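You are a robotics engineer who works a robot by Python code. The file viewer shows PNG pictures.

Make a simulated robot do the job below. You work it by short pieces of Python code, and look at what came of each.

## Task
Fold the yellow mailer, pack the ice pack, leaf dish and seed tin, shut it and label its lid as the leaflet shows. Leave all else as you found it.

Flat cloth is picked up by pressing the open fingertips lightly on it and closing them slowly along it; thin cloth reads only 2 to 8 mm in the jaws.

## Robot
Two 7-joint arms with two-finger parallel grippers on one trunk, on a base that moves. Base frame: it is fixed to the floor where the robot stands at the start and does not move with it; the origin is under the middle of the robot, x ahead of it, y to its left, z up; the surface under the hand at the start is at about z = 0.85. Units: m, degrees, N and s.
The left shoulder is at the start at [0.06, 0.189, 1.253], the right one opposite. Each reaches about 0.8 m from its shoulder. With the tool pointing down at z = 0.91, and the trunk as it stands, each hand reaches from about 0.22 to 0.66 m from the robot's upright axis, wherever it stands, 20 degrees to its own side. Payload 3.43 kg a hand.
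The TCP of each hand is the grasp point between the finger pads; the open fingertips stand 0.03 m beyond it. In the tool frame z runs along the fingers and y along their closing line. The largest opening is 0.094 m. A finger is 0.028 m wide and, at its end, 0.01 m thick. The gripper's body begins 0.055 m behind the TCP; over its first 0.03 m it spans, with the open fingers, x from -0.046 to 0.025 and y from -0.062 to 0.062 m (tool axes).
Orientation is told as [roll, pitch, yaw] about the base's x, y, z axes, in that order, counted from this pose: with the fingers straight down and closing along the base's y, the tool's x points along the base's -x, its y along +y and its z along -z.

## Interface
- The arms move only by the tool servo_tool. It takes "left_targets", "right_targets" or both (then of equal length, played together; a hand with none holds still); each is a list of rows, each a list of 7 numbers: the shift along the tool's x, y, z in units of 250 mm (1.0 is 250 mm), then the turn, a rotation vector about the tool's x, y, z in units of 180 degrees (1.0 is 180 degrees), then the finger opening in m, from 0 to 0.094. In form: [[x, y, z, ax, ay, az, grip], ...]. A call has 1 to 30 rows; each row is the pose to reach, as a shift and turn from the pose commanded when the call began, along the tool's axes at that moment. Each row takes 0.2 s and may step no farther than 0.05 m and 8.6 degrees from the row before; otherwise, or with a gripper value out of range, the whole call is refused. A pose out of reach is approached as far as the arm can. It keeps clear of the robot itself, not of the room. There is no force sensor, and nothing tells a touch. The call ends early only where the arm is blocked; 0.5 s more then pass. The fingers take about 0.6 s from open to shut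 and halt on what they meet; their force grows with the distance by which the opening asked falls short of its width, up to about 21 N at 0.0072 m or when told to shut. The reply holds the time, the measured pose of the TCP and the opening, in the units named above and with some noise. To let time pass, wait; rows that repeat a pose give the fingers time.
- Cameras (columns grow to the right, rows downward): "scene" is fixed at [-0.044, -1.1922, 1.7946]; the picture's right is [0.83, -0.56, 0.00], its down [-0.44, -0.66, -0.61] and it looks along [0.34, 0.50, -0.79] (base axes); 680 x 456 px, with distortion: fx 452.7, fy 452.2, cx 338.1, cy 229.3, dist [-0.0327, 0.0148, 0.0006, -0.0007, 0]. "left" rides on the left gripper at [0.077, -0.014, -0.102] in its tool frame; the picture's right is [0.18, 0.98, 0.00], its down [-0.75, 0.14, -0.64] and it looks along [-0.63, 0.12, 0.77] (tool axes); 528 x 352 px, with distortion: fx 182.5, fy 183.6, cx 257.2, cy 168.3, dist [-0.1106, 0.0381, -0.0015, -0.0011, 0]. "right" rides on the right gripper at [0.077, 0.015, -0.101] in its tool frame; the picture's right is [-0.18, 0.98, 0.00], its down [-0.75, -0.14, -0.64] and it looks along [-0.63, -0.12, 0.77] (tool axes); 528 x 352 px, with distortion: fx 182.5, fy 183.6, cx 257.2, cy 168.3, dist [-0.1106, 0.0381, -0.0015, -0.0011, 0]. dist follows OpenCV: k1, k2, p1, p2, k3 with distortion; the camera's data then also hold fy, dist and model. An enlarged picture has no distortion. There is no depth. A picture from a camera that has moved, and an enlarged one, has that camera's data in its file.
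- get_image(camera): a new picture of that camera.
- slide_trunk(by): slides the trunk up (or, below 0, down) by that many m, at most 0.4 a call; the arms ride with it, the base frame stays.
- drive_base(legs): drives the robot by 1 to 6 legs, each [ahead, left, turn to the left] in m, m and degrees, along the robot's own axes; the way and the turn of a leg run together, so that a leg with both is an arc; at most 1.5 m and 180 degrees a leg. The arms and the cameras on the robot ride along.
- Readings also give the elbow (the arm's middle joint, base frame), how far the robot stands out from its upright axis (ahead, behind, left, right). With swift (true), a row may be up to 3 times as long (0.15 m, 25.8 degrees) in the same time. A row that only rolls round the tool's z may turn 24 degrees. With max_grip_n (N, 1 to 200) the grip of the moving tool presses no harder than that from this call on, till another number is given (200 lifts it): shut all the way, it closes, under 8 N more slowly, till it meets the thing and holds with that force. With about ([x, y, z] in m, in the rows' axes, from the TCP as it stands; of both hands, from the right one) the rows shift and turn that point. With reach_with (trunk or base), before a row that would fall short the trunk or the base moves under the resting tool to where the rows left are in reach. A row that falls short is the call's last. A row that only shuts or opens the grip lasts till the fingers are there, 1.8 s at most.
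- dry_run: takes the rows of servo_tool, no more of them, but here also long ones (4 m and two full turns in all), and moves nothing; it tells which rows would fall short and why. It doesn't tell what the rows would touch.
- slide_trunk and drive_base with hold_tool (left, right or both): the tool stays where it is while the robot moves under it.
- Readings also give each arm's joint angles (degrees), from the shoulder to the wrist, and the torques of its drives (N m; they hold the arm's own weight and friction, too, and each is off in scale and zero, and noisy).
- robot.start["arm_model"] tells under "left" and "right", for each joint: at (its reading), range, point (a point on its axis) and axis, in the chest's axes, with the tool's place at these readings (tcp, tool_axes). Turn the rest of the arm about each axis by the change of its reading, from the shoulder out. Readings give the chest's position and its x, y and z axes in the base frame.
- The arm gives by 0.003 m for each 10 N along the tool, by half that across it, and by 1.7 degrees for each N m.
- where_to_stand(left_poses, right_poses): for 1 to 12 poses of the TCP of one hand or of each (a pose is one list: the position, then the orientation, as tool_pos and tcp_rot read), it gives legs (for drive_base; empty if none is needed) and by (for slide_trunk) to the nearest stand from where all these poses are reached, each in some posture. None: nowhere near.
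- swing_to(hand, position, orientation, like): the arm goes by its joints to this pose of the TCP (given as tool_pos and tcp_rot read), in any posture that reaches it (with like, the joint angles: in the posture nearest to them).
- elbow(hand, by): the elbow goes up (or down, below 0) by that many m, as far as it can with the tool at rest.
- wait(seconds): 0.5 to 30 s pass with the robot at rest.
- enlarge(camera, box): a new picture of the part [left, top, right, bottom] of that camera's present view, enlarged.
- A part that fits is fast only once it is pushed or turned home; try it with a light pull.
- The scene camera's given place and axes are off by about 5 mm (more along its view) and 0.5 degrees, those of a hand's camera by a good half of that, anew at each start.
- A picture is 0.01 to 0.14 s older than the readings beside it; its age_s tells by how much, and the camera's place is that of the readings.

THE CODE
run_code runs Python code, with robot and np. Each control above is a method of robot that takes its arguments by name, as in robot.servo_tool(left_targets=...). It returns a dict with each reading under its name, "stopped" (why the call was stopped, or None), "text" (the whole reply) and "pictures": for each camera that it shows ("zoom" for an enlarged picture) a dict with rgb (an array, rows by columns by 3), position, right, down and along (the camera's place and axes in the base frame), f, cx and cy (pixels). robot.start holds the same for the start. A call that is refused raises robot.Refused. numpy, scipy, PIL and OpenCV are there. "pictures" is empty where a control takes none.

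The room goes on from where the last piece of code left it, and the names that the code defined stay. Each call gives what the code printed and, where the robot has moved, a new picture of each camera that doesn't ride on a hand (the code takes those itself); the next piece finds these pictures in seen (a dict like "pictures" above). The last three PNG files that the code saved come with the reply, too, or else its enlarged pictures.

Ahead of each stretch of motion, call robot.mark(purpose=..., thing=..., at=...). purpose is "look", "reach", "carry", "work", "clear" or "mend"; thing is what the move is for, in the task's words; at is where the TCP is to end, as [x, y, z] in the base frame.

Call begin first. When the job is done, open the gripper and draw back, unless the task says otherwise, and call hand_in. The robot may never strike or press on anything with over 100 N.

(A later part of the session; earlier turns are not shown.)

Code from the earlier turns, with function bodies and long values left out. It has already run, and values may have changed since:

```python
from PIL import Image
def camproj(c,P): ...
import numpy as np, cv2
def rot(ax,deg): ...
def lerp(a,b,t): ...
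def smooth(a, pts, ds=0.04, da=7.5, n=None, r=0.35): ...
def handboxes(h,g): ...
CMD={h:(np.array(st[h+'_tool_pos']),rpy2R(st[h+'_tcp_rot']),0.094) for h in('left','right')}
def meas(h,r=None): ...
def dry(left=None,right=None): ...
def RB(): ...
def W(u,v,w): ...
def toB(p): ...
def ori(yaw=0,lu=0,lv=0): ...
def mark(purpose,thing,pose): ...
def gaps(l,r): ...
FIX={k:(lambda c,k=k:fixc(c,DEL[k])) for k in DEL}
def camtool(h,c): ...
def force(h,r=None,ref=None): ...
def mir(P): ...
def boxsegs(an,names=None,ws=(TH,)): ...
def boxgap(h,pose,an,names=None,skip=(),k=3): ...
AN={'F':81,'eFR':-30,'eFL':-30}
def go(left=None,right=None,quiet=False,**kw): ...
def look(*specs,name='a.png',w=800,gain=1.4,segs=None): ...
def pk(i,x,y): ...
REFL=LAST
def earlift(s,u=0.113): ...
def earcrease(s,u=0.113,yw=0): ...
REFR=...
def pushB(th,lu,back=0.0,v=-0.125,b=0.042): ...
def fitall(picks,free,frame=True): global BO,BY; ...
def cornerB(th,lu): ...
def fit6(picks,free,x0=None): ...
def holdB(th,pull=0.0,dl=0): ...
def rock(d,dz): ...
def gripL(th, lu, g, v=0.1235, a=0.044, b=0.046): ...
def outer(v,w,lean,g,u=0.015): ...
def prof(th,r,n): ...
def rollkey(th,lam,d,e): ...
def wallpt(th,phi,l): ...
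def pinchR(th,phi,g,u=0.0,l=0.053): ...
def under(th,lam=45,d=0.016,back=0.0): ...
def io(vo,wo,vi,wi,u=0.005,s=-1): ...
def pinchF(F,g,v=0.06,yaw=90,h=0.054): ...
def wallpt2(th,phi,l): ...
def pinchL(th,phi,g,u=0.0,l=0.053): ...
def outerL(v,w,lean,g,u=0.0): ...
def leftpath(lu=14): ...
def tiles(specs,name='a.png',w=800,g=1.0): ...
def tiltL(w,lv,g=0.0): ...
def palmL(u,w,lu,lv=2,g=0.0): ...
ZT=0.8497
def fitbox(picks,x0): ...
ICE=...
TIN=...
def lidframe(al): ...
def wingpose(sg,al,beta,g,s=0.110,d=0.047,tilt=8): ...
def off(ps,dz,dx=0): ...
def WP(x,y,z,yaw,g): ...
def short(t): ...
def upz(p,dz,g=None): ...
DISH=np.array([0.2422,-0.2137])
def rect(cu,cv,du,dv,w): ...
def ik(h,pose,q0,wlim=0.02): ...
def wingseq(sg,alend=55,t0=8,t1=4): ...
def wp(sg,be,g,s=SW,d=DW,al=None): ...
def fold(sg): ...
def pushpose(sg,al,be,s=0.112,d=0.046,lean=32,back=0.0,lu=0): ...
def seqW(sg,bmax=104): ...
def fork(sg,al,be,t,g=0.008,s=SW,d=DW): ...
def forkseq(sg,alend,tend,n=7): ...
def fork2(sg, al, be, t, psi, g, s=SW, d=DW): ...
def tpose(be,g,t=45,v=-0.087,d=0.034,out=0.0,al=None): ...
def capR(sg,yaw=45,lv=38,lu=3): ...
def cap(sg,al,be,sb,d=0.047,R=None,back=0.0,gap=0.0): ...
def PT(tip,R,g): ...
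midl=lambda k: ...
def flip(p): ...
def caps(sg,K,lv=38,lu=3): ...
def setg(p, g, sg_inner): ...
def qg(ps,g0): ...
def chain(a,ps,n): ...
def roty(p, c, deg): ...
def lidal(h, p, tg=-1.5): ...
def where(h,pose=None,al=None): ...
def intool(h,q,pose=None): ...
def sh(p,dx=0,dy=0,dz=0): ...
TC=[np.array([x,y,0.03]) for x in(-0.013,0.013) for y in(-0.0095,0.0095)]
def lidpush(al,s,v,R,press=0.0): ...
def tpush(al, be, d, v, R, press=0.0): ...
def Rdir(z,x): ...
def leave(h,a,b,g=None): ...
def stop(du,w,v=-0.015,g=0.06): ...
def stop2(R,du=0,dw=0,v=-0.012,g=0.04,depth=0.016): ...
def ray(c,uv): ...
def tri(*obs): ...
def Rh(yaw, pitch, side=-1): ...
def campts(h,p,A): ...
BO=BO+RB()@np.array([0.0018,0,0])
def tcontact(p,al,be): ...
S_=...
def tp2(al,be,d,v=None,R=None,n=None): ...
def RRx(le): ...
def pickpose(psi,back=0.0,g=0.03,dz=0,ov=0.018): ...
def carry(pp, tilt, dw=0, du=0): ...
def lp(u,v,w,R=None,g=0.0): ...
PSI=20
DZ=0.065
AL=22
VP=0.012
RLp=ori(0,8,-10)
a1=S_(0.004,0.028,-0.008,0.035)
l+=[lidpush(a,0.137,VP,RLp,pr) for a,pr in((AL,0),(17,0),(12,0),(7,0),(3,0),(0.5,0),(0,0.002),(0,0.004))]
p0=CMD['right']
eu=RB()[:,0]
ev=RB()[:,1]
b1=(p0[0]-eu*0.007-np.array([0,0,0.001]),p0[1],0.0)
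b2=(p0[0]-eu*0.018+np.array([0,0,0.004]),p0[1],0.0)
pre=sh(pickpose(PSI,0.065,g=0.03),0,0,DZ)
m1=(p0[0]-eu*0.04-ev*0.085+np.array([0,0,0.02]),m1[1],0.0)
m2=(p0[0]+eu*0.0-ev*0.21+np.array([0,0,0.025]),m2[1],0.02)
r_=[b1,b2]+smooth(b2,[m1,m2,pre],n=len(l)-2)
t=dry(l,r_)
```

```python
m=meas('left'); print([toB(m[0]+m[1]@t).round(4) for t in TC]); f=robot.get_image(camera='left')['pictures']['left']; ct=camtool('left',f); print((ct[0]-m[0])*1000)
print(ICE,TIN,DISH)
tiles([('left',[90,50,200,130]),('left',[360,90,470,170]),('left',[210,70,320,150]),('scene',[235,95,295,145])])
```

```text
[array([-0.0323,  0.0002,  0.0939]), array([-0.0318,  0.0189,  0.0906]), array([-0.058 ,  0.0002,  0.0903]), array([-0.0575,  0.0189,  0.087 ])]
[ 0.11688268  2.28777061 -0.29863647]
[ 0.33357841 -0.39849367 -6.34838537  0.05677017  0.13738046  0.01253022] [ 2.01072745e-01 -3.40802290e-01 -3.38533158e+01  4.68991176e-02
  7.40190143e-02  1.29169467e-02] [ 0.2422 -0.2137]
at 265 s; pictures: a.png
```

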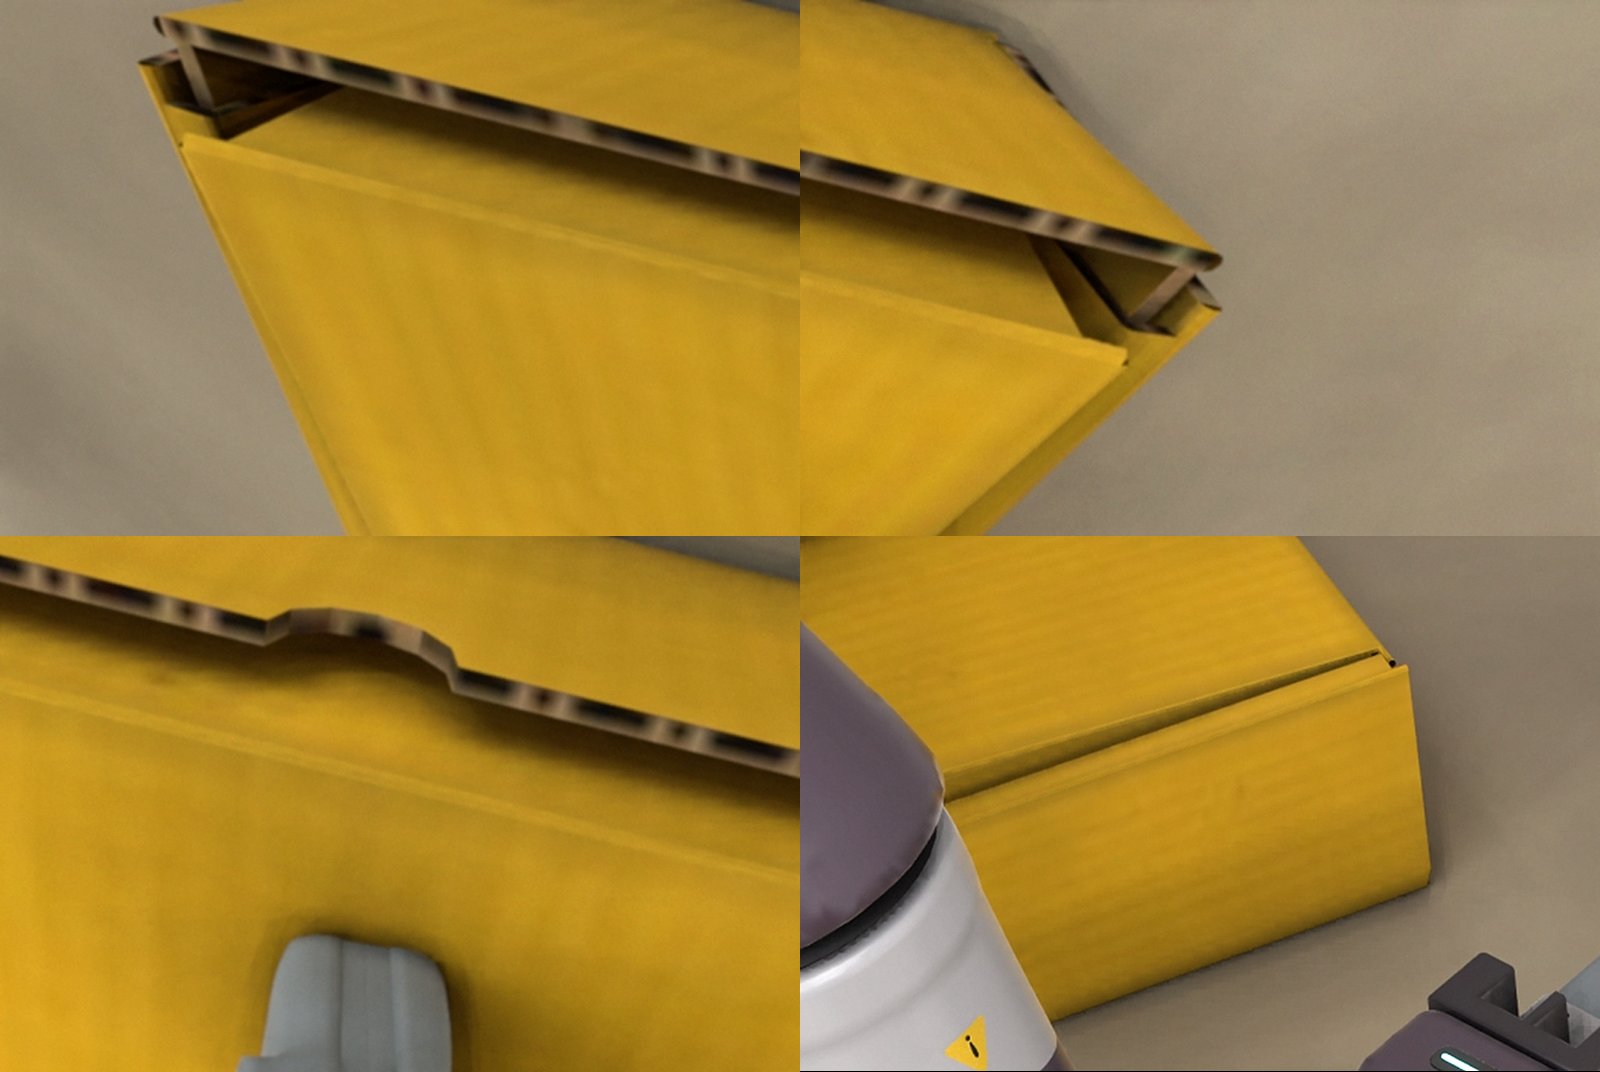

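```python
import glob,os,json
fs=sorted(glob.glob('*.png')+glob.glob('*/*.png'),key=os.path.getmtime)
print(len(fs),os.getcwd())
for f in fs[-135:]:
    im=Image.open(f); inf=im.info
    s=str(inf)
    if 'zoom' in f: print(f,im.size,s[:150])
```

```text
1127 /workdir/runs/start0
pics/829_zoom.png (680, 455) {}
pics/082_zoom.png (528, 354) {}
pics/185_zoom.png (528, 354) {}
pics/430_zoom.png (680, 455) {}
pics/003_zoom.png (680, 455) {}
pics/625_zoom.png (680, 455) {}
pics/345_zoom.png (528, 354) {}
pics/513_zoom.png (680, 455) {}
pics/316_zoom.png (680, 455) {}
pics/1388_zoom.png (528, 354) {}
pics/072_zoom.png (528, 354) {}
pics/1240_zoom.png (528, 354) {}
pics/594_zoom.png (680, 455) {}
pics/368_zoom.png (528, 354) {}
pics/1237_zoom.png (680, 455) {}
pics/180_zoom.png (528, 354) {}
pics/028_zoom.png (528, 354) {}
pics/568_zoom.png (680, 455) {}
pics/820_zoom.png (528, 354) {}
pics/205_zoom.png (528, 354) {}
pics/855_zoom.png (680, 455) {}
pics/942_zoom.png (528, 354) {}
pics/1172_zoom.png (528, 354) {}
pics/267_zoom.png (528, 354) {}
pics/194_zoom.png (528, 354) {}
pics/955_zoom.png (680, 455) {}
pics/540_zoom.png (680, 455) {}
pics/034_zoom.png (528, 354) {}
pics/217_zoom.png (528, 354) {}
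pics/002_zoom.png (680, 455) {}
pics/864_zoom.png (680, 455) {}
pics/961_zoom.png (680, 455) {}
pics/162_zoom.png (680, 455) {}
pics/1197_zoom.png (680, 455) {}
pics/210_zoom.png (528, 354) {}
pics/1141_zoom.png (680, 455) {}
pics/324_zoom.png (680, 455) {}
pics/1355_zoom.png (680, 455) {}
pics/279_zoom.png (528, 354) {}
pics/198_zoom.png (528, 354) {}
pics/327_zoom.png (680, 455) {}
pics/454_zoom.png (680, 455) {}
pics/496_zoom.png (680, 455) {}
pics/617_zoom.png (680, 455) {}
pics/054_zoom.png (528, 354) {}
pics/085_zoom.png (528, 354) {}
pics/1400_zoom.png (680, 455) {}
pics/956_zoom.png (680, 455) {}
pics/588_zoom.png (680, 455) {}
pics/298_zoom.png (680, 455) {}
pics/202_zoom.png (528, 354) {}
pics/941_zoom.png (528, 354) {}
pics/1155_zoom.png (680, 455) {}
pics/499_zoom.png (680, 455) {}
pics/1272_zoom.png (528, 354) {}
pics/019_zoom.png (680, 455) {}
pics/209_zoom.png (528, 354) {}
pics/352_zoom.png (680, 455) {}
pics/213_zoom.png (528, 354) {}
pics/144_zoom.png (528, 354) {}
pics/026_zoom.png (680, 455) {}
pics/355_zoom.png (680, 455) {}
pics/387_zoom.png (680, 455) {}
pics/386_zoom.png (680, 455) {}
pics/146_zoom.png (528, 354) {}
pics/015_zoom.png (680, 455) {}
pics/881_zoom.png (680, 455) {}
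pics/124_zoom.png (528, 354) {}
pics/473_zoom.png (680, 455) {}
pics/907_zoom.png (528, 354) {}
pics/1131_zoom.png (680, 455) {}
pics/341_zoom.png (528, 354) {}
pics/601_zoom.png (680, 455) {}
pics/644_zoom.png (680, 455) {}
pics/231_zoom.png (528, 354) {}
pics/305_zoom.png (680, 455) {}
pics/1164_zoom.png (680, 455) {}
pics/730_zoom.png (528, 354) {}
pics/586_zoom.png (680, 455) {}
pics/394_zoom.png (680, 455) {}
pics/797_zoom.png (680, 455) {}
pics/432_zoom.png (680, 455) {}
pics/086_zoom.png (528, 354) {}
pics/294_zoom.png (680, 455) {}
pics/149_zoom.png (528, 354) {}
pics/331_zoom.png (680, 455) {}
pics/640_zoom.png (680, 455) {}
pics/031_zoom.png (528, 354) {}
pics/542_zoom.png (528, 354) {}
pics/1166_zoom.png (528, 354) {}
pics/123_zoom.png (528, 354) {}
at 265 s; pictures: none, as the robot has not moved
```

```python
import re
num=lambda f:int(re.match(r'(\d+)',os.path.basename(f)).group(1))
fs=sorted([f for f in glob.glob('pics/*') if num(f)>=1130],key=num)
print([os.path.basename(f) for f in fs[:12]], len(fs))
hz=[f for f in fs if f.endswith('.png') and Image.open(f).size[0]==528 and num(f)<1290]
print([os.path.basename(f) for f in hz])
from PIL import ImageDraw
sheet=Image.new('RGB',(8*240,((len(hz)+7)//8)*160))
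for i,f in enumerate(hz):
    im=Image.open(f).convert('RGB').resize((240,160)); ImageDraw.Draw(im).text((3,3),os.path.basename(f),fill=(255,0,0)); sheet.paste(im,((i%8)*240,(i//8)*160))
sheet.save('a.png')
im=Image.open(hz[5]); im.load(); print(im.info, getattr(im,'text',None))
```

```text
['1130_zoom.png', '1130_zoom.json', '1131_zoom.json', '1131_zoom.png', '1132_left.json', '1132_left.png', '1133_right.json', '1133_right.png', '1134_scene.json', '1134_scene.png', '1136_zoom.png', '1136_zoom.json'] 350
['1132_left.png', '1133_right.png', '1138_left.png', '1139_right.png', '1143_zoom.png', '1144_zoom.png', '1150_zoom.png', '1151_zoom.png', '1159_zoom.png', '1160_zoom.png', '1165_zoom.png', '1166_zoom.png', '1172_zoom.png', '1173_zoom.png', '1176_zoom.png', '1177_zoom.png', '1178_zoom.png', '1180_zoom.png', '1198_zoom.png', '1199_zoom.png', '1201_left.png', '1202_left.png', '1203_left.png', '1204_left.png', '1205_left.png', '1206_left.png', '1207_zoom.png', '1208_zoom.png', '1211_zoom.png', '1212_zoom.png', '1215_zoom.png', '1216_zoom.png', '1219_zoom.png', '1220_zoom.png', '1232_zoom.png', '1233_zoom.png', '1239_zoom.png', '1240_zoom.png', '1249_left.png', '1250_zoom.png', '1256_left.png', '1257_right.png', '1261_zoom.png', '1262_zoom.png', '1265_zoom.png', '1266_zoom.png', '1271_zoom.png', '1272_zoom.png', '1276_zoom.png', '1277_zoom.png', '1280_zoom.png', '1281_zoom.png']
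{} {}
at 265 s; pictures: a.png
```

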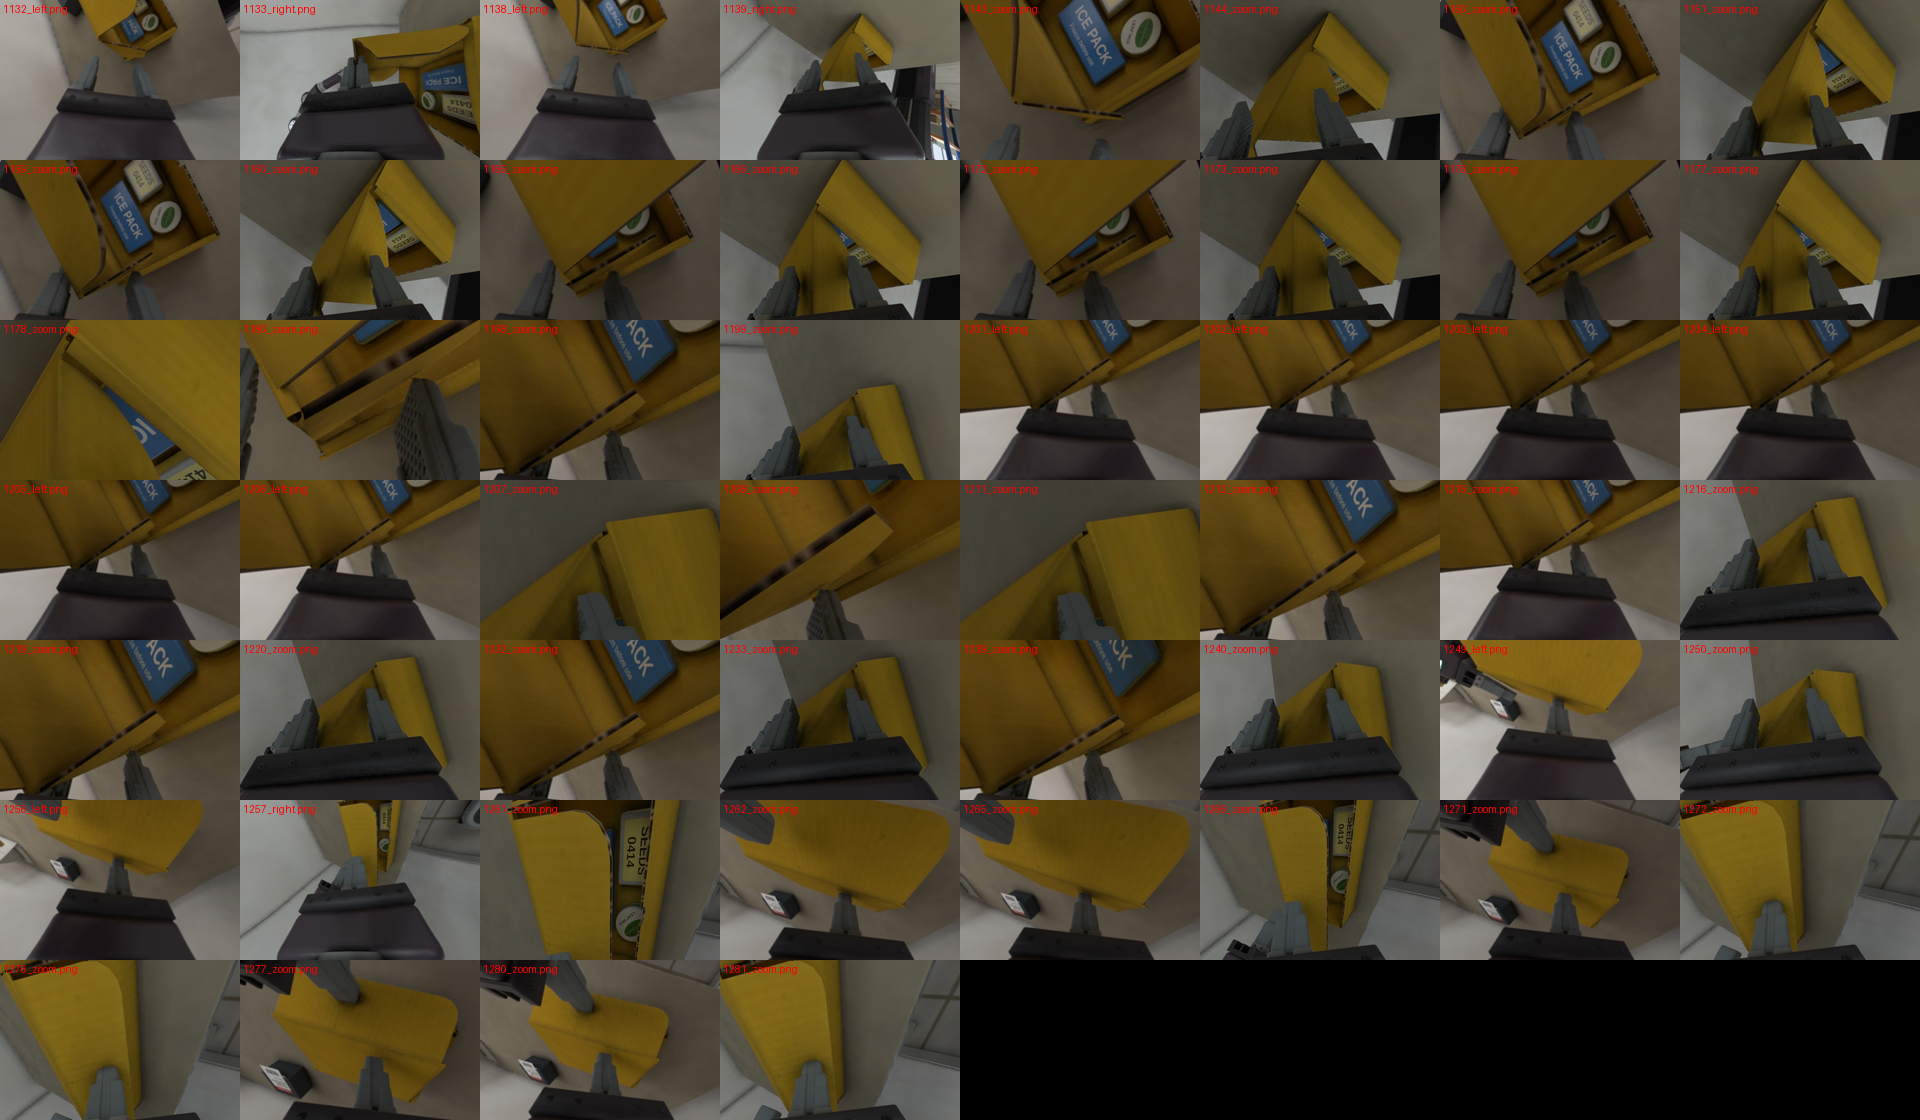

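```python
import cv2
def loadpic(n,cam):
    f=glob.glob(f'pics/{n}_*.png')[0]; d=json.load(open(f[:-3]+'json')); 
    c={k:(np.array(v) if isinstance(v,list) else v) for k,v in d.items()}; c['rgb']=np.array(Image.open(f).convert('RGB')); return FIX[cam](c)
def topview(c,O,Y,w,ur=(-0.1,0.1),vr=(-0.14,0.14),res=0.0004):
    us=np.arange(ur[1],ur[0],-res); vs=np.arange(vr[1],vr[0],-res); U,Vv=np.meshgrid(us,vs,indexing='ij')
    P_=np.array(O)+np.c_[U.ravel(),Vv.ravel(),np.full(U.size,w)]@rot('z',Y).T
    uv=camproj(c,P_); uv=np.array(uv).reshape(-1,2) if not isinstance(uv,tuple) else uv[0]
    im=cv2.remap(c['rgb'],uv[:,0].reshape(U.shape).astype('f4'),uv[:,1].reshape(U.shape).astype('f4'),cv2.INTER_CUBIC)
    im=np.clip(im*1.8,0,255).astype('u1').copy()
    for u in(-0.082,-0.07,-0.06,0,0.082): cv2.line(im,(0,int((ur[1]-u)/res)),(im.shape[1],int((ur[1]-u)/res)),(255,0,0),1)
    for v in(-0.116,0,0.116): cv2.line(im,(int((vr[1]-v)/res),0),(int((vr[1]-v)/res),im.shape[0]),(255,0,0),1)
    return im
c1=loadpic(1159,'left'); c2=loadpic(1261,'right'); print(c1.keys())
a=topview(c1,(0.4052,-0.0641,0.8503),-6.8,0.0145); b=topview(c2,(0.3293,-0.0483,0.8503),-6.68,0.0145)
a0=topview(c1,(0.4052,-0.0641,0.8503),-6.8,0.0015); b0=topview(c2,(0.3293,-0.0483,0.8503),-6.68,0.0775)
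Image.fromarray(np.vstack([np.hstack([a,b]),np.hstack([a0,b0])])).save('a.png')
```

```text
dict_keys(['position', 'right', 'down', 'along', 'f', 'cx', 'cy', 'age_s', 'rgb'])
at 265 s; pictures: a.png
```

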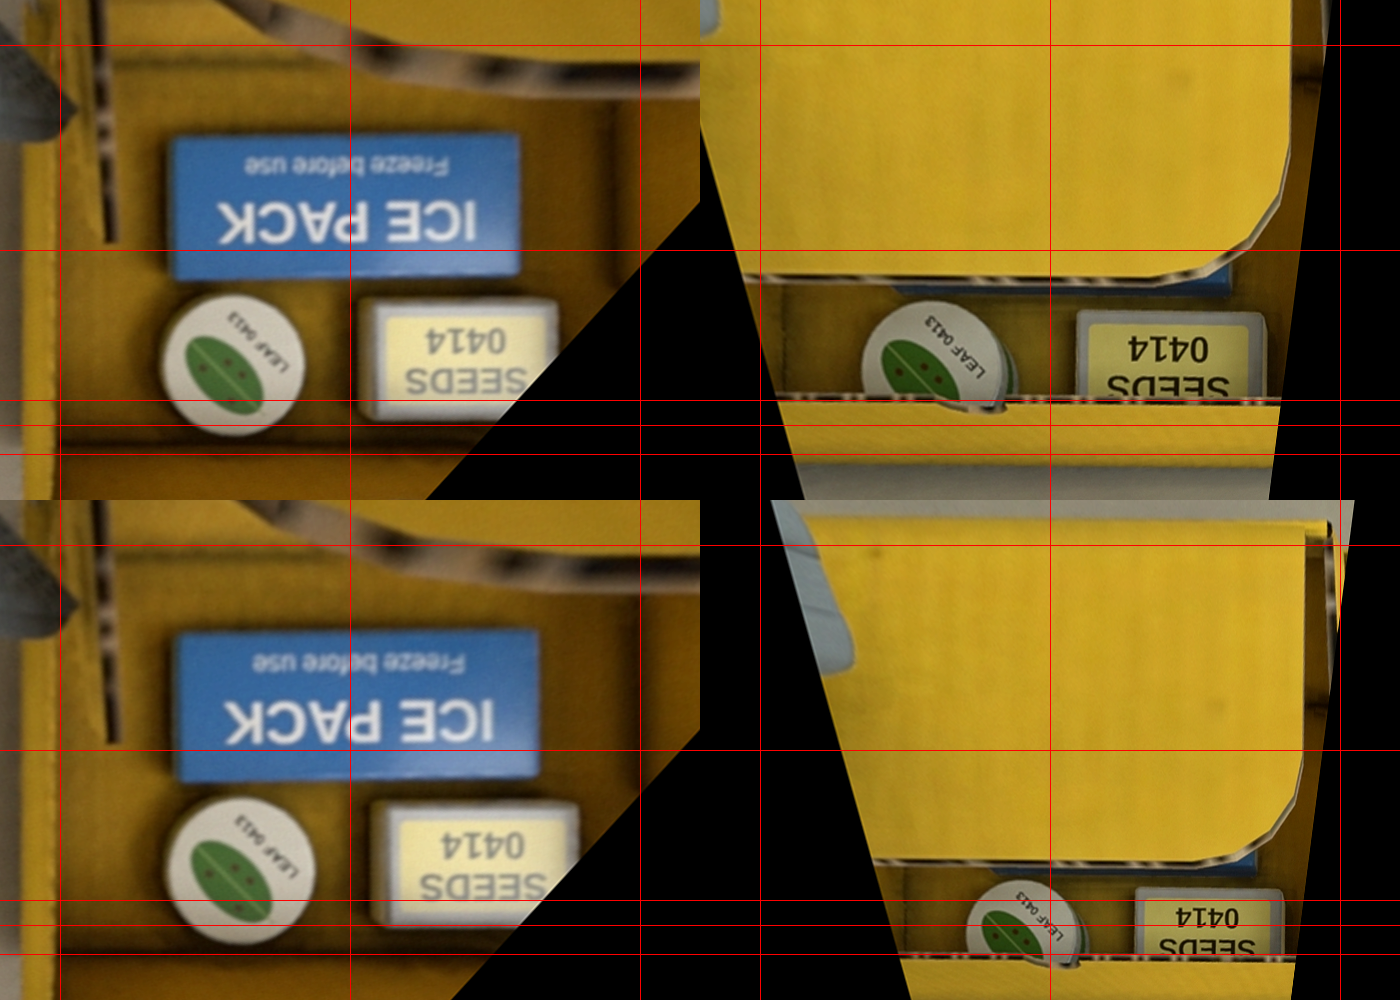

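```python
picks=[(*pk(0,140,63),'oR',(-0.0825,-0.2028)),(*pk(1,1221,309),'oL',(-0.0825,0.2028)),(*pk(3,1431,880),'oR',(0.0825,-0.1246)),(*pk(3,1408,666),'oR',(0.0825,-0.2028)),(*pk(0,186,140),'lid',(0.3172,-0.1155)),(*pk(1,1127,356),'lid',(0.3172,0.1155)),(*pk(1,998,38),'F',(-0.082,0.1235))]
fitall(picks,['lid'],frame=True); AL=180-AN['B']-AN['lid']; print(AL)
RLt=ori(0,24,-36); RRt=Rdir([0.5,0.62,-0.6],[0,-1,0])
def side(sg,vv,dw=0.0,du=0.0,g=None):
    R=RLt if sg>0 else RRt; g=(0.0 if sg>0 else 0.03) if g is None else g; Rb=RB().T@R
    cs=[Rb@np.array([x,y*(0.0098+g/2),0.03]) for x in(-0.0135,0.0135) for y in(-1,1)]
    m=min(c[1]*sg for c in cs); cc=np.mean([c for c in cs if c[1]*sg<m+0.002],0)
    return (W(*(np.array([-0.045+du,sg*vv,0.048+dw])-cc)),R,g)
PV=np.array([0.083,0,0.0])
p0=CMD['left']; up=(meas('left')[0]+np.array([0,0,0.014]),p0[1],0.0)
w2=side(1,0.10,0.062); w2=(w2[0],lerp(p0,w2,0.7)[1],0.0)
l=[up]+smooth(up,[w2,side(1,0.146,0.03),side(1,0.140,0.002)],ds=0.035)
r_=smooth(CMD['right'],[side(-1,0.19,0.035),side(-1,0.145,0.003)],n=len(l))
l+=[side(1,v) for v in(0.132,0.127,0.1235)]; r_+=[side(-1,v) for v in(0.133,0.127,0.1225)]
TA=[3,8,14,20,26,32,36]
lt=[roty(l[-1],PV,-a) for a in TA]; rt=[roty(r_[-1],PV,-a) for a in TA]
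print(len(l),dry(l+lt,r_+rt))
for a,b in zip(l,r_): print(boxgap('left',a,AN,['lid','oL','sL','F'],k=1),boxgap('right',b,AN,['lid','oR','sR','F'],k=1))
def lowest(h,p):
    return min(((p[0]+p[1]@np.array([x,y,z]))[2]-ZT,k) for k,(lo,hi) in handboxes(h,p[2]).items() for x in(lo[0],hi[0]) for y in(lo[1],hi[1]) for z in(lo[2],hi[2]))
print(lowest('left',l[-1]),lowest('right',r_[-1]))
```

```text
frame [ 0.3646 -0.0495  0.8503] -4.32 {'lid': 83.7} res mm [ 2.   2.1 -6.8  0.2 -4.4 -2.4 -5.3 -3.8 -2.7 -3.4  1.  -2.4 -4.9  1.2]
3.5999999999999943
11 left hand would fall short: row 18 (row 18: joint 6 at its end (1 is at the shoulder); short by 0.008 m and 3.0 degrees; another posture of the arm reaches the last pose; with reach_with the robot looks for a place from which the rows are in reach)
[(13.1, 'lid', 'f+t')] [(193.6, 'oR', 'f+t')]
[(11.6, 'lid', 'f+t')] [(169.3, 'oR', 'f+t')]
[(9.1, 'lid', 'f+t')] [(145.4, 'oR', 'f+t')]
[(6.8, 'lid', 'f+t')] [(122.0, 'oR', 'f+t')]
[(3.2, 'lid', 'f+t')] [(98.9, 'oR', 'f+t')]
[(4.7, 'sL', 'f-t')] [(73.0, 'oR', 'f+t')]
[(17.1, 'oL', 'f-t')] [(37.1, 'oR', 'f-t')]
[(13.7, 'oL', 'f-t')] [(18.5, 'oR', 'f-t')]
[(5.7, 'oL', 'f-t')] [(6.5, 'oR', 'f+t')]
[(0.7, 'oL', 'f-t')] [(0.8, 'oR', 'f+t')]
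[(-1.6, 'oL', 'f-t')] [(-2.7, 'oR', 'f+t')]
(np.float64(0.03227370976037691), 'f+t') (np.float64(0.019460387550484515), 'f+t')
at 265 s; pictures: scene
```

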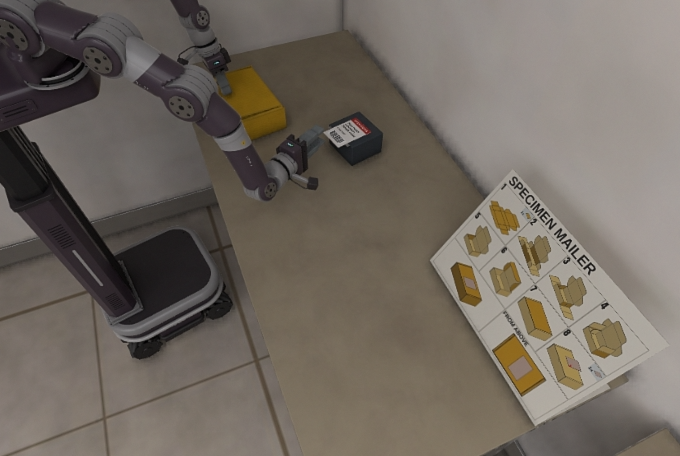

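```python
RLt=ori(0,31,-36)
w1=lp(-0.045,0.07,0.118,lerp(p0,side(1,0.1),0.45)[1]); w2=side(1,0.128,0.066); w2=(w2[0],lerp(p0,w2,0.85)[1],0.0)
l=[up]+smooth(up,[w1,w2,side(1,0.148,0.03),side(1,0.141,0.002)],n=8)
r_=smooth(CMD['right'],[side(-1,0.19,0.04),side(-1,0.145,0.006)],n=len(l))
l+=[side(1,v,0.002) for v in(0.133,0.128,0.124)]; r_+=[side(-1,v,0.004) for v in(0.133,0.127,0.123)]
lt=[roty(l[-1],PV,-a) for a in TA]; rt=[roty(r_[-1],PV,-a) for a in TA]
t=dry(l+lt,r_+rt); print(len(l),t)
print([boxgap('left',a,AN,['lid','oL','sL','F'],k=1)[0][0] for a in l])
if t.startswith('every'):
    mark('mend','yellow mailer, to settle its contents',l[-1])
    r=go(l,r_)
    print(force('left',ref=REFL),force('right',ref=REFR))
    look(('scene',[195,50,300,155]),('scene',[205,80,285,150]),('left',None),('right',None),segs=boxsegs(AN,['lid','F','oR','oL']))
```

```text
12 every row is in reach
[13.1, 16.1, 22.4, 26.2, 20.9, 18.5, 15.1, 18.6, 14.7, 6.7, 1.7, -1.4]
t 267.3 stopped None
  left [0.3215 0.1073 0.9144] [-35.6, -30.8, -3.9] gap 0.0 | meas-cmd mm [ 0.   3.6 -1.8] deg 0.7 
     q [7.7, 53.1, 83.1, 28.7, 98.6, 41.5, -114.7] tau [-3.93, -10.98, -5.22, -1.54, -0.14, 2.87, 0.11]
  right [ 0.3005 -0.2009  0.9117] [-46.8, -28.2, 112.4] gap 0.0291 | meas-cmd mm [ 1.9 -3.7 -2.2] deg 0.4 
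     q [26.9, 83.4, 17.4, 90.6, -65.7, -57.0, -66.8] tau [-3.77, -11.66, -3.66, 1.63, -1.63, -1.95, 0.09]
[-0.2 11.4 -3.4] [  0.4 -10.5  -2.8]
at 267 s; pictures: scene, a.png
```

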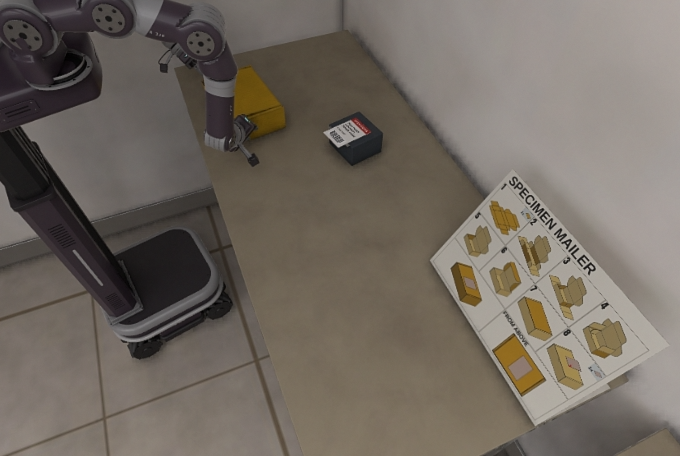

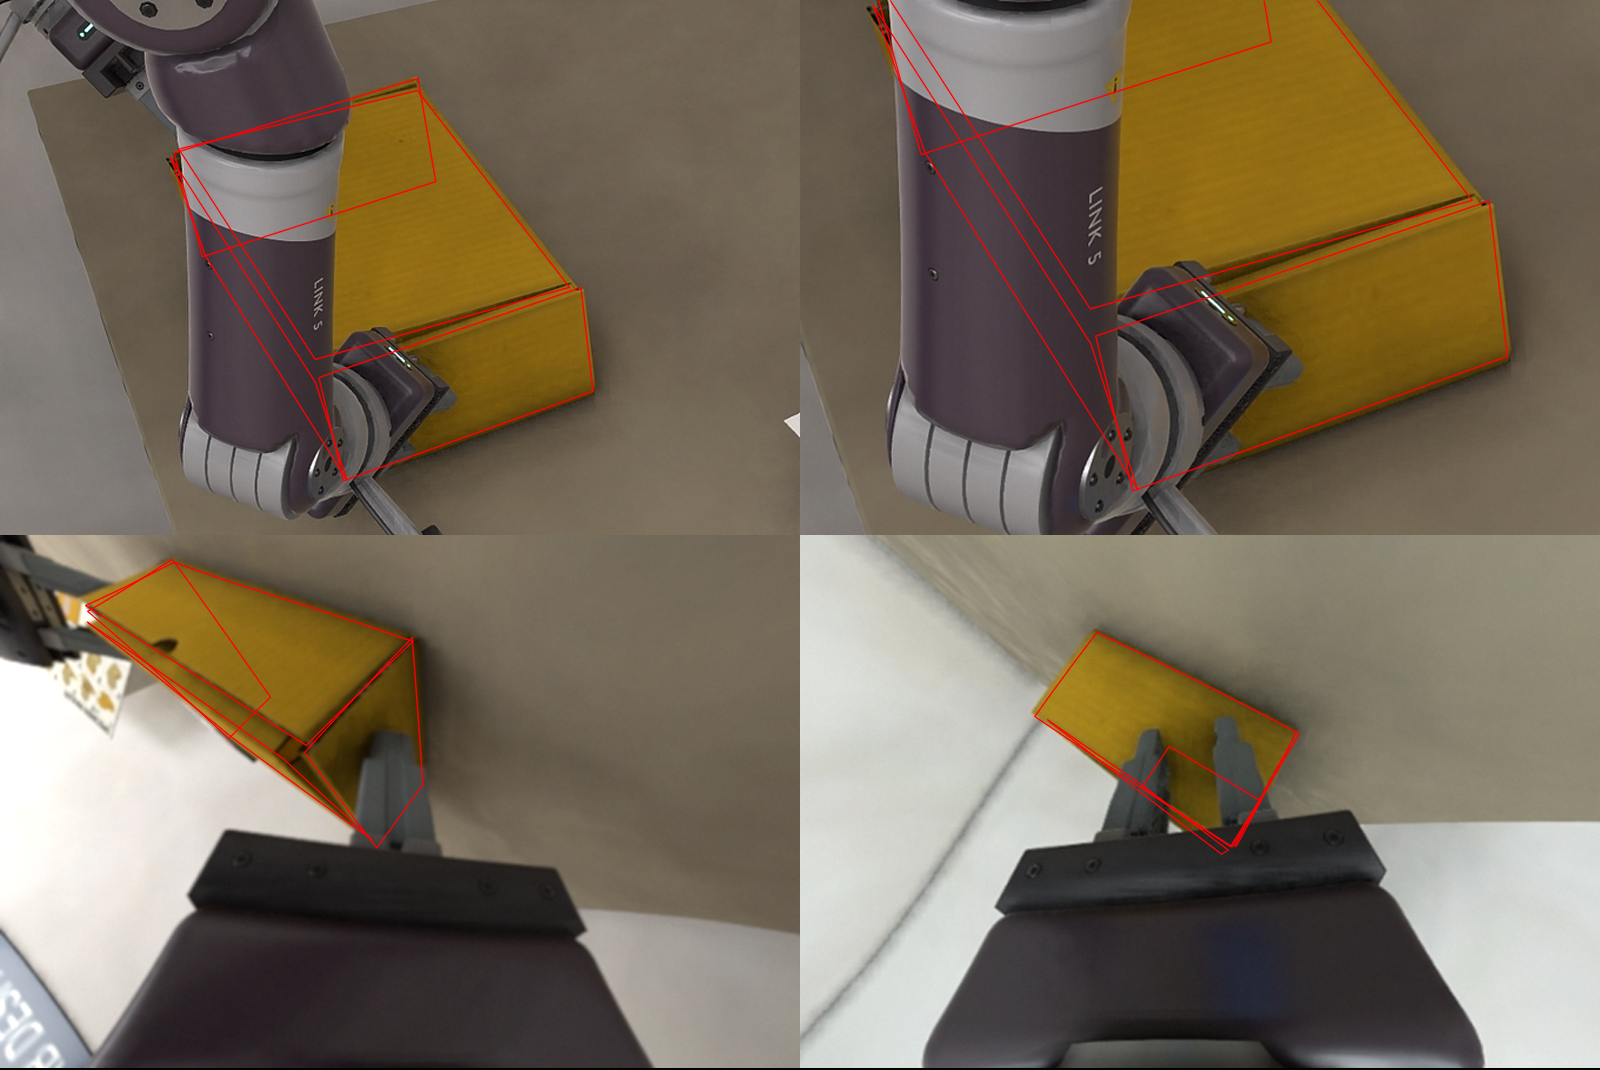

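```python
L0t,R0t=CMD['left'],CMD['right']
mark('mend','yellow mailer, to settle its contents',lt[-1])
r=go(lt+[lt[-1]],rt+[rt[-1]])
print(force('left',ref=REFL),force('right',ref=REFR))
look(('scene',[195,40,310,155]),('scene',[215,60,305,150]),('left',[20,0,340,220]),('right',[130,20,400,230]))
```

```text
t 269.5 stopped None
  left [0.3869 0.1004 0.9847] [-35.5, 4.8, -4.0] gap 0.0 | meas-cmd mm [0.6 1.6 0.3] deg 0.6 
     q [3.6, 66.0, 35.7, 43.4, 44.2, 54.3, -38.8] tau [-3.7, -15.06, -9.92, -2.85, 1.68, 1.89, 0.08]
  right [ 0.3628 -0.2051  0.9809] [-4.6, -38.1, 88.4] gap 0.0291 | meas-cmd mm [ 0.7 -3.1 -1.8] deg 0.3 
     q [19.1, 79.0, -3.2, 86.3, -119.3, -44.5, 19.5] tau [-4.58, -14.29, -7.92, -1.91, 0.55, -2.74, 0.08]
[ 0.4  9.8 -2.5] [ -0.8 -11.5  -0.7]
at 269 s; pictures: scene, a.png
```

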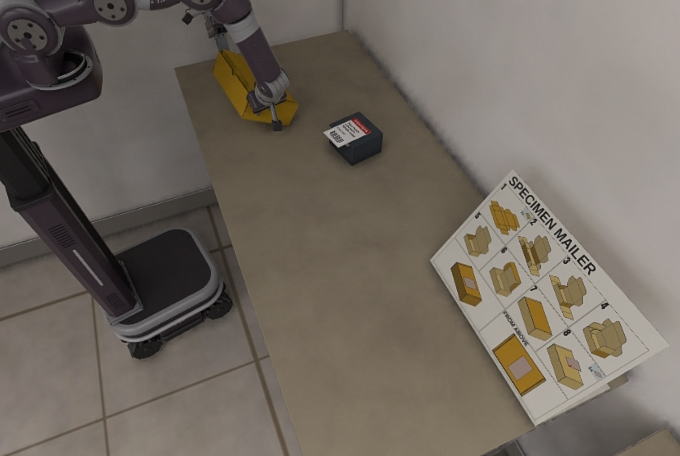

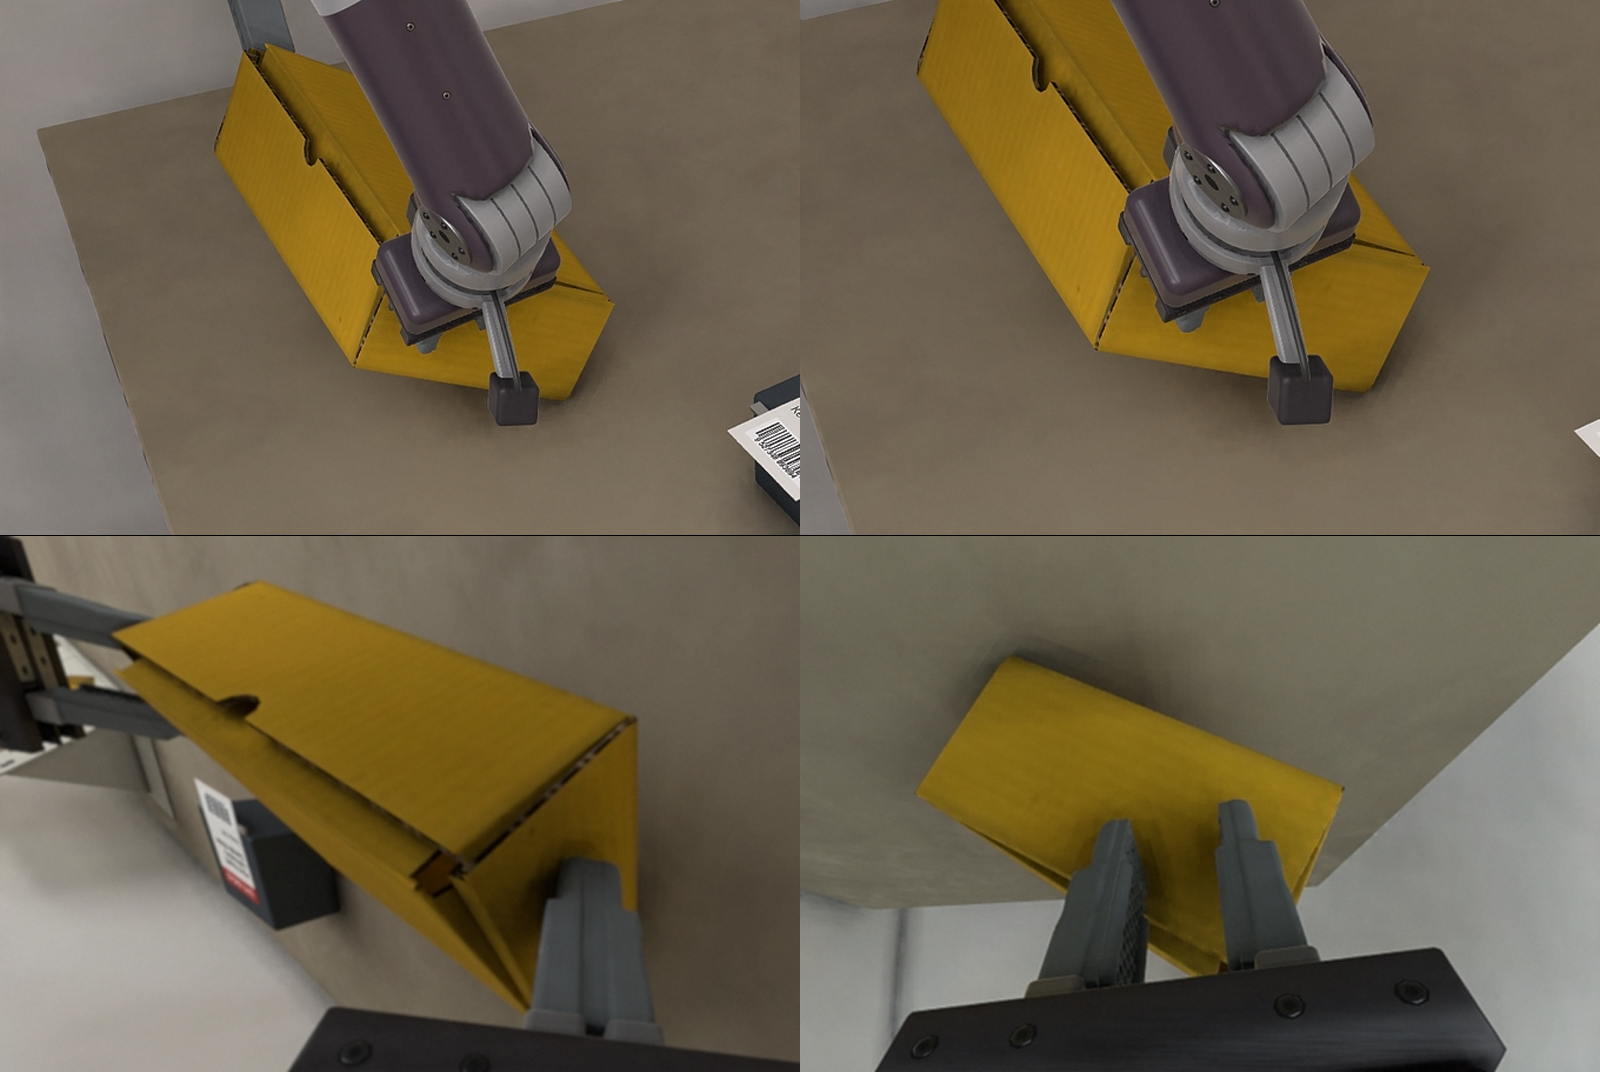

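```python
TD=[33,27,20,13,7,2.5,0]
ld=[roty(L0t,PV,-a) for a in TD]; rd=[roty(R0t,PV,-a) for a in TD]
l2=[side(1,0.129,0.002),side(1,0.138,0.008)]; r2=[side(-1,0.128,0.004),side(-1,0.138,0.008)]
hov=lp(-0.052,0.0,0.112)
w2=side(1,0.13,0.066); w2=(w2[0],lerp(l2[-1],hov,0.3)[1],0.0)
l3=smooth(l2[-1],[side(1,0.145,0.04),w2,lp(-0.05,0.06,0.122,lerp(l2[-1],hov,0.7)[1]),hov],n=8)
r3=smooth(r2[-1],[side(-1,0.20,0.045),pre],n=8)
t=dry(ld+l2+l3,rd+r2+r3); print(t,[boxgap('left',a,AN,['lid','oL','sL','F'],k=1)[0][0] for a in l2+l3],[boxgap('right',a,AN,['lid','oR','sR','F'],k=1)[0][0] for a in r2+r3])
if t.startswith('every'):
    mark('mend','yellow mailer, to set it down and press its lid',hov)
    r=go(ld+l2+l3,rd+r2+r3)
    look(('scene',[195,50,300,155]),('scene',[205,80,285,150]),('left',[60,0,460,220]),('right',None),segs=boxsegs(AN,['lid','F','oR']))
```

```text
every row is in reach [2.7, 11.7, 15.3, 17.4, 19.6, 18.3, 27.4, 30.5, 25.7, 23.3] [2.1, 11.6, 31.9, 72.8, 101.7, 124.8, 147.5, 170.6, 194.0, 205.9]
Traceback (most recent call last):
  File "code225", line 11, in <module>
    r=go(ld+l2+l3,rd+r2+r3)
  File "code37", line 4, in go
    r=_go(left,right,quiet=True,**kw)
  File "code6", line 84, in go
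    r=robot.servo_tool(**a,**kw); LAST=r; LOG.append(r)
Refused: row 12 steps farther than a row can; nothing moved
at 269 s; pictures: scene
```

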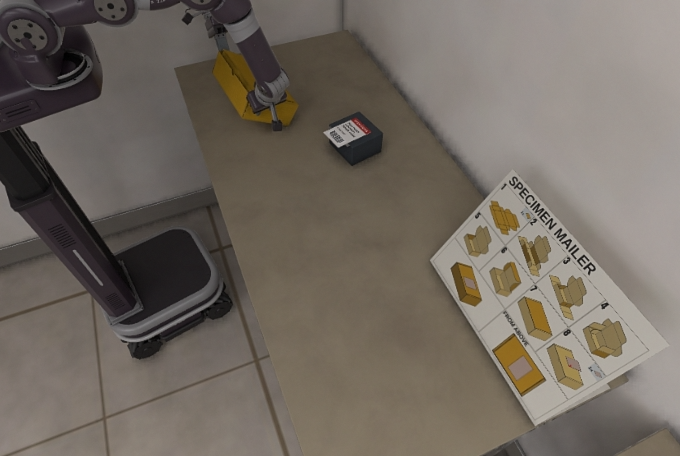

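```python
def stepok(a,ps):
    m=[0,0]
    for p in ps:
        m[0]=max(m[0],np.linalg.norm(p[0]-a[0])); m[1]=max(m[1],np.degrees(np.arccos(np.clip((np.trace(a[1].T@p[1])-1)/2,-1,1)))); a=p
    return round(m[0],3),round(m[1],1)
l3=smooth(l2[-1],[side(1,0.145,0.04),w2,lp(-0.05,0.06,0.122,lerp(l2[-1],hov,0.7)[1]),hov],n=10)
q1=side(-1,0.20,0.045); q1=(q1[0],lerp(r2[-1],pre,0.3)[1],0.03)
r3=smooth(r2[-1],[q1,pre],n=10)
print(stepok(CMD['left'],ld+l2+l3),stepok(CMD['right'],rd+r2+r3),[boxgap('right',a,AN,['lid','oR','sR','F'],k=1)[0][0] for a in r2+r3])
t=dry(ld+l2+l3,rd+r2+r3); print(t)
if t.startswith('every'):
    mark('mend','yellow mailer, to set it down and press its lid',hov)
    r=go(ld+l2+l3,rd+r2+r3)
    look(('scene',[195,50,300,155]),('scene',[205,80,285,150]),('left',[60,0,460,220]),('right',None),segs=boxsegs(AN,['lid','F','oR']))
```

```text
(np.float64(0.026), np.float64(7.0)) (np.float64(0.028), np.float64(7.0)) [2.1, 11.6, 23.1, 46.2, 68.7, 90.0, 110.8, 131.5, 152.5, 173.7, 195.1, 205.9]
every row is in reach
t 274.4 stopped None
  left [ 0.3093 -0.0419  0.9949] [-10.0, -8.0, -4.6] gap 0.0 | meas-cmd mm [ 0.3 -1.8 -0.1] deg 0.1 
     q [-28.4, 62.1, 9.7, 93.9, 65.4, 6.7, -41.6] tau [0.45, -14.2, -9.16, -1.9, 0.18, 0.01, 0.06]
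  right [ 0.4028 -0.4098  0.9866] [-90.1, -0.4, 110.1] gap 0.0291 | meas-cmd mm [ 0.9 -1.8 -0.4] deg 0.4 
     q [46.0, 103.2, 6.1, 54.5, -67.0, -83.7, -74.9] tau [0.13, -15.26, -8.39, -3.07, 0.2, -1.48, 0.07]
at 274 s; pictures: scene, a.png
```

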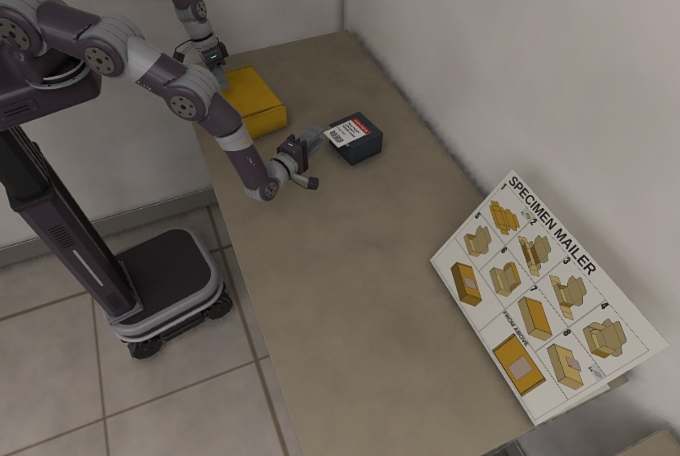

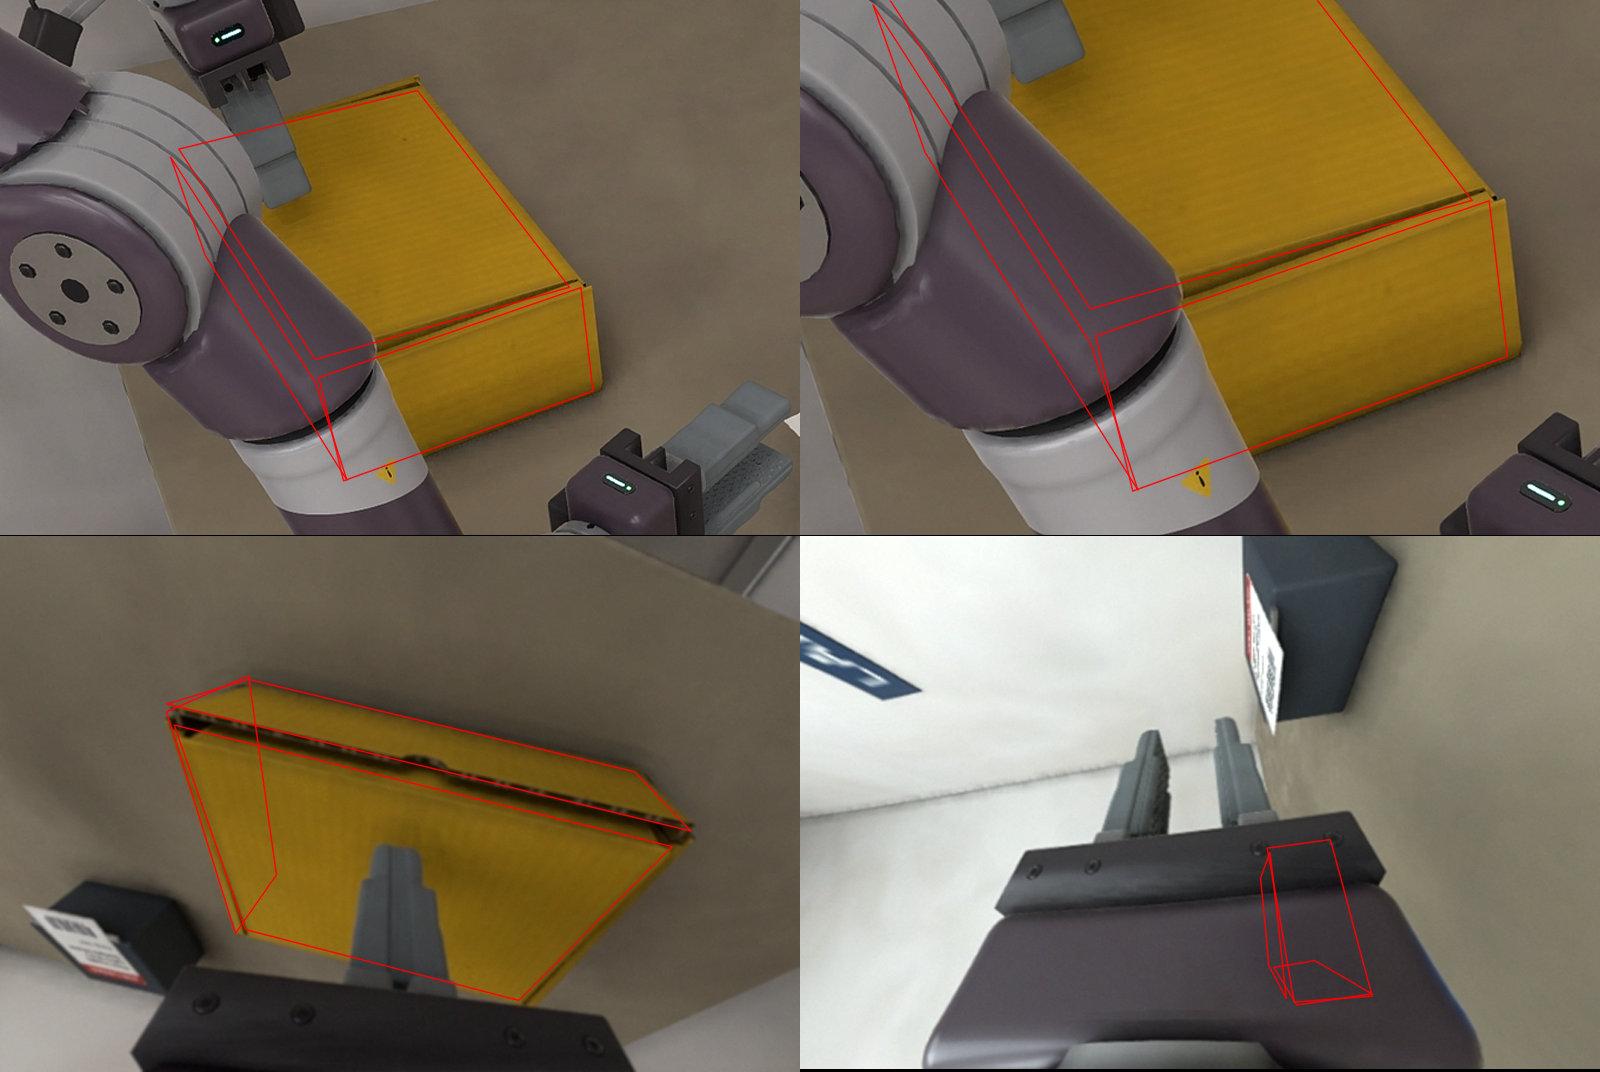

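```python
BO=BO+RB()@np.array([0.0035,0,0])
l=[lp(-0.05,0.0,w) for w in(0.098,0.089,0.083,0.079)]
mark('work','lid of the yellow mailer',l[-1])
r=go(l)
m=meas('left'); print(min(toB(m[0]+m[1]@t)[2] for t in TC),force('left',ref=REFL))
tiles([('left',[90,50,200,130]),('left',[360,90,470,170]),('left',[60,0,460,220]),('scene',[235,95,295,145])])
```

```text
t 275.6 stopped None
  left [ 0.3166 -0.0437  0.9632] [-10.0, -8.0, -4.6] gap 0.0 | meas-cmd mm [ 2.1 -3.2  1.2] deg 0.1 
     q [-28.1, 66.4, 12.8, 86.8, 67.3, 6.6, -43.8] tau [0.34, -14.32, -8.97, -1.34, 0.0, 0.05, 0.15]
  right [ 0.403  -0.4102  0.9863] [-90.1, -0.4, 110.1] gap 0.0291 | meas-cmd mm [ 1.1 -2.2 -0.7] deg 0.4 
     q [46.1, 103.4, 6.0, 54.2, -67.0, -83.7, -74.7] tau [0.25, -14.9, -8.58, -3.04, 0.22, -1.48, 0.07]
0.08020043620518758 [-0.1  0.5  1.3]
at 276 s; pictures: scene, a.png
```

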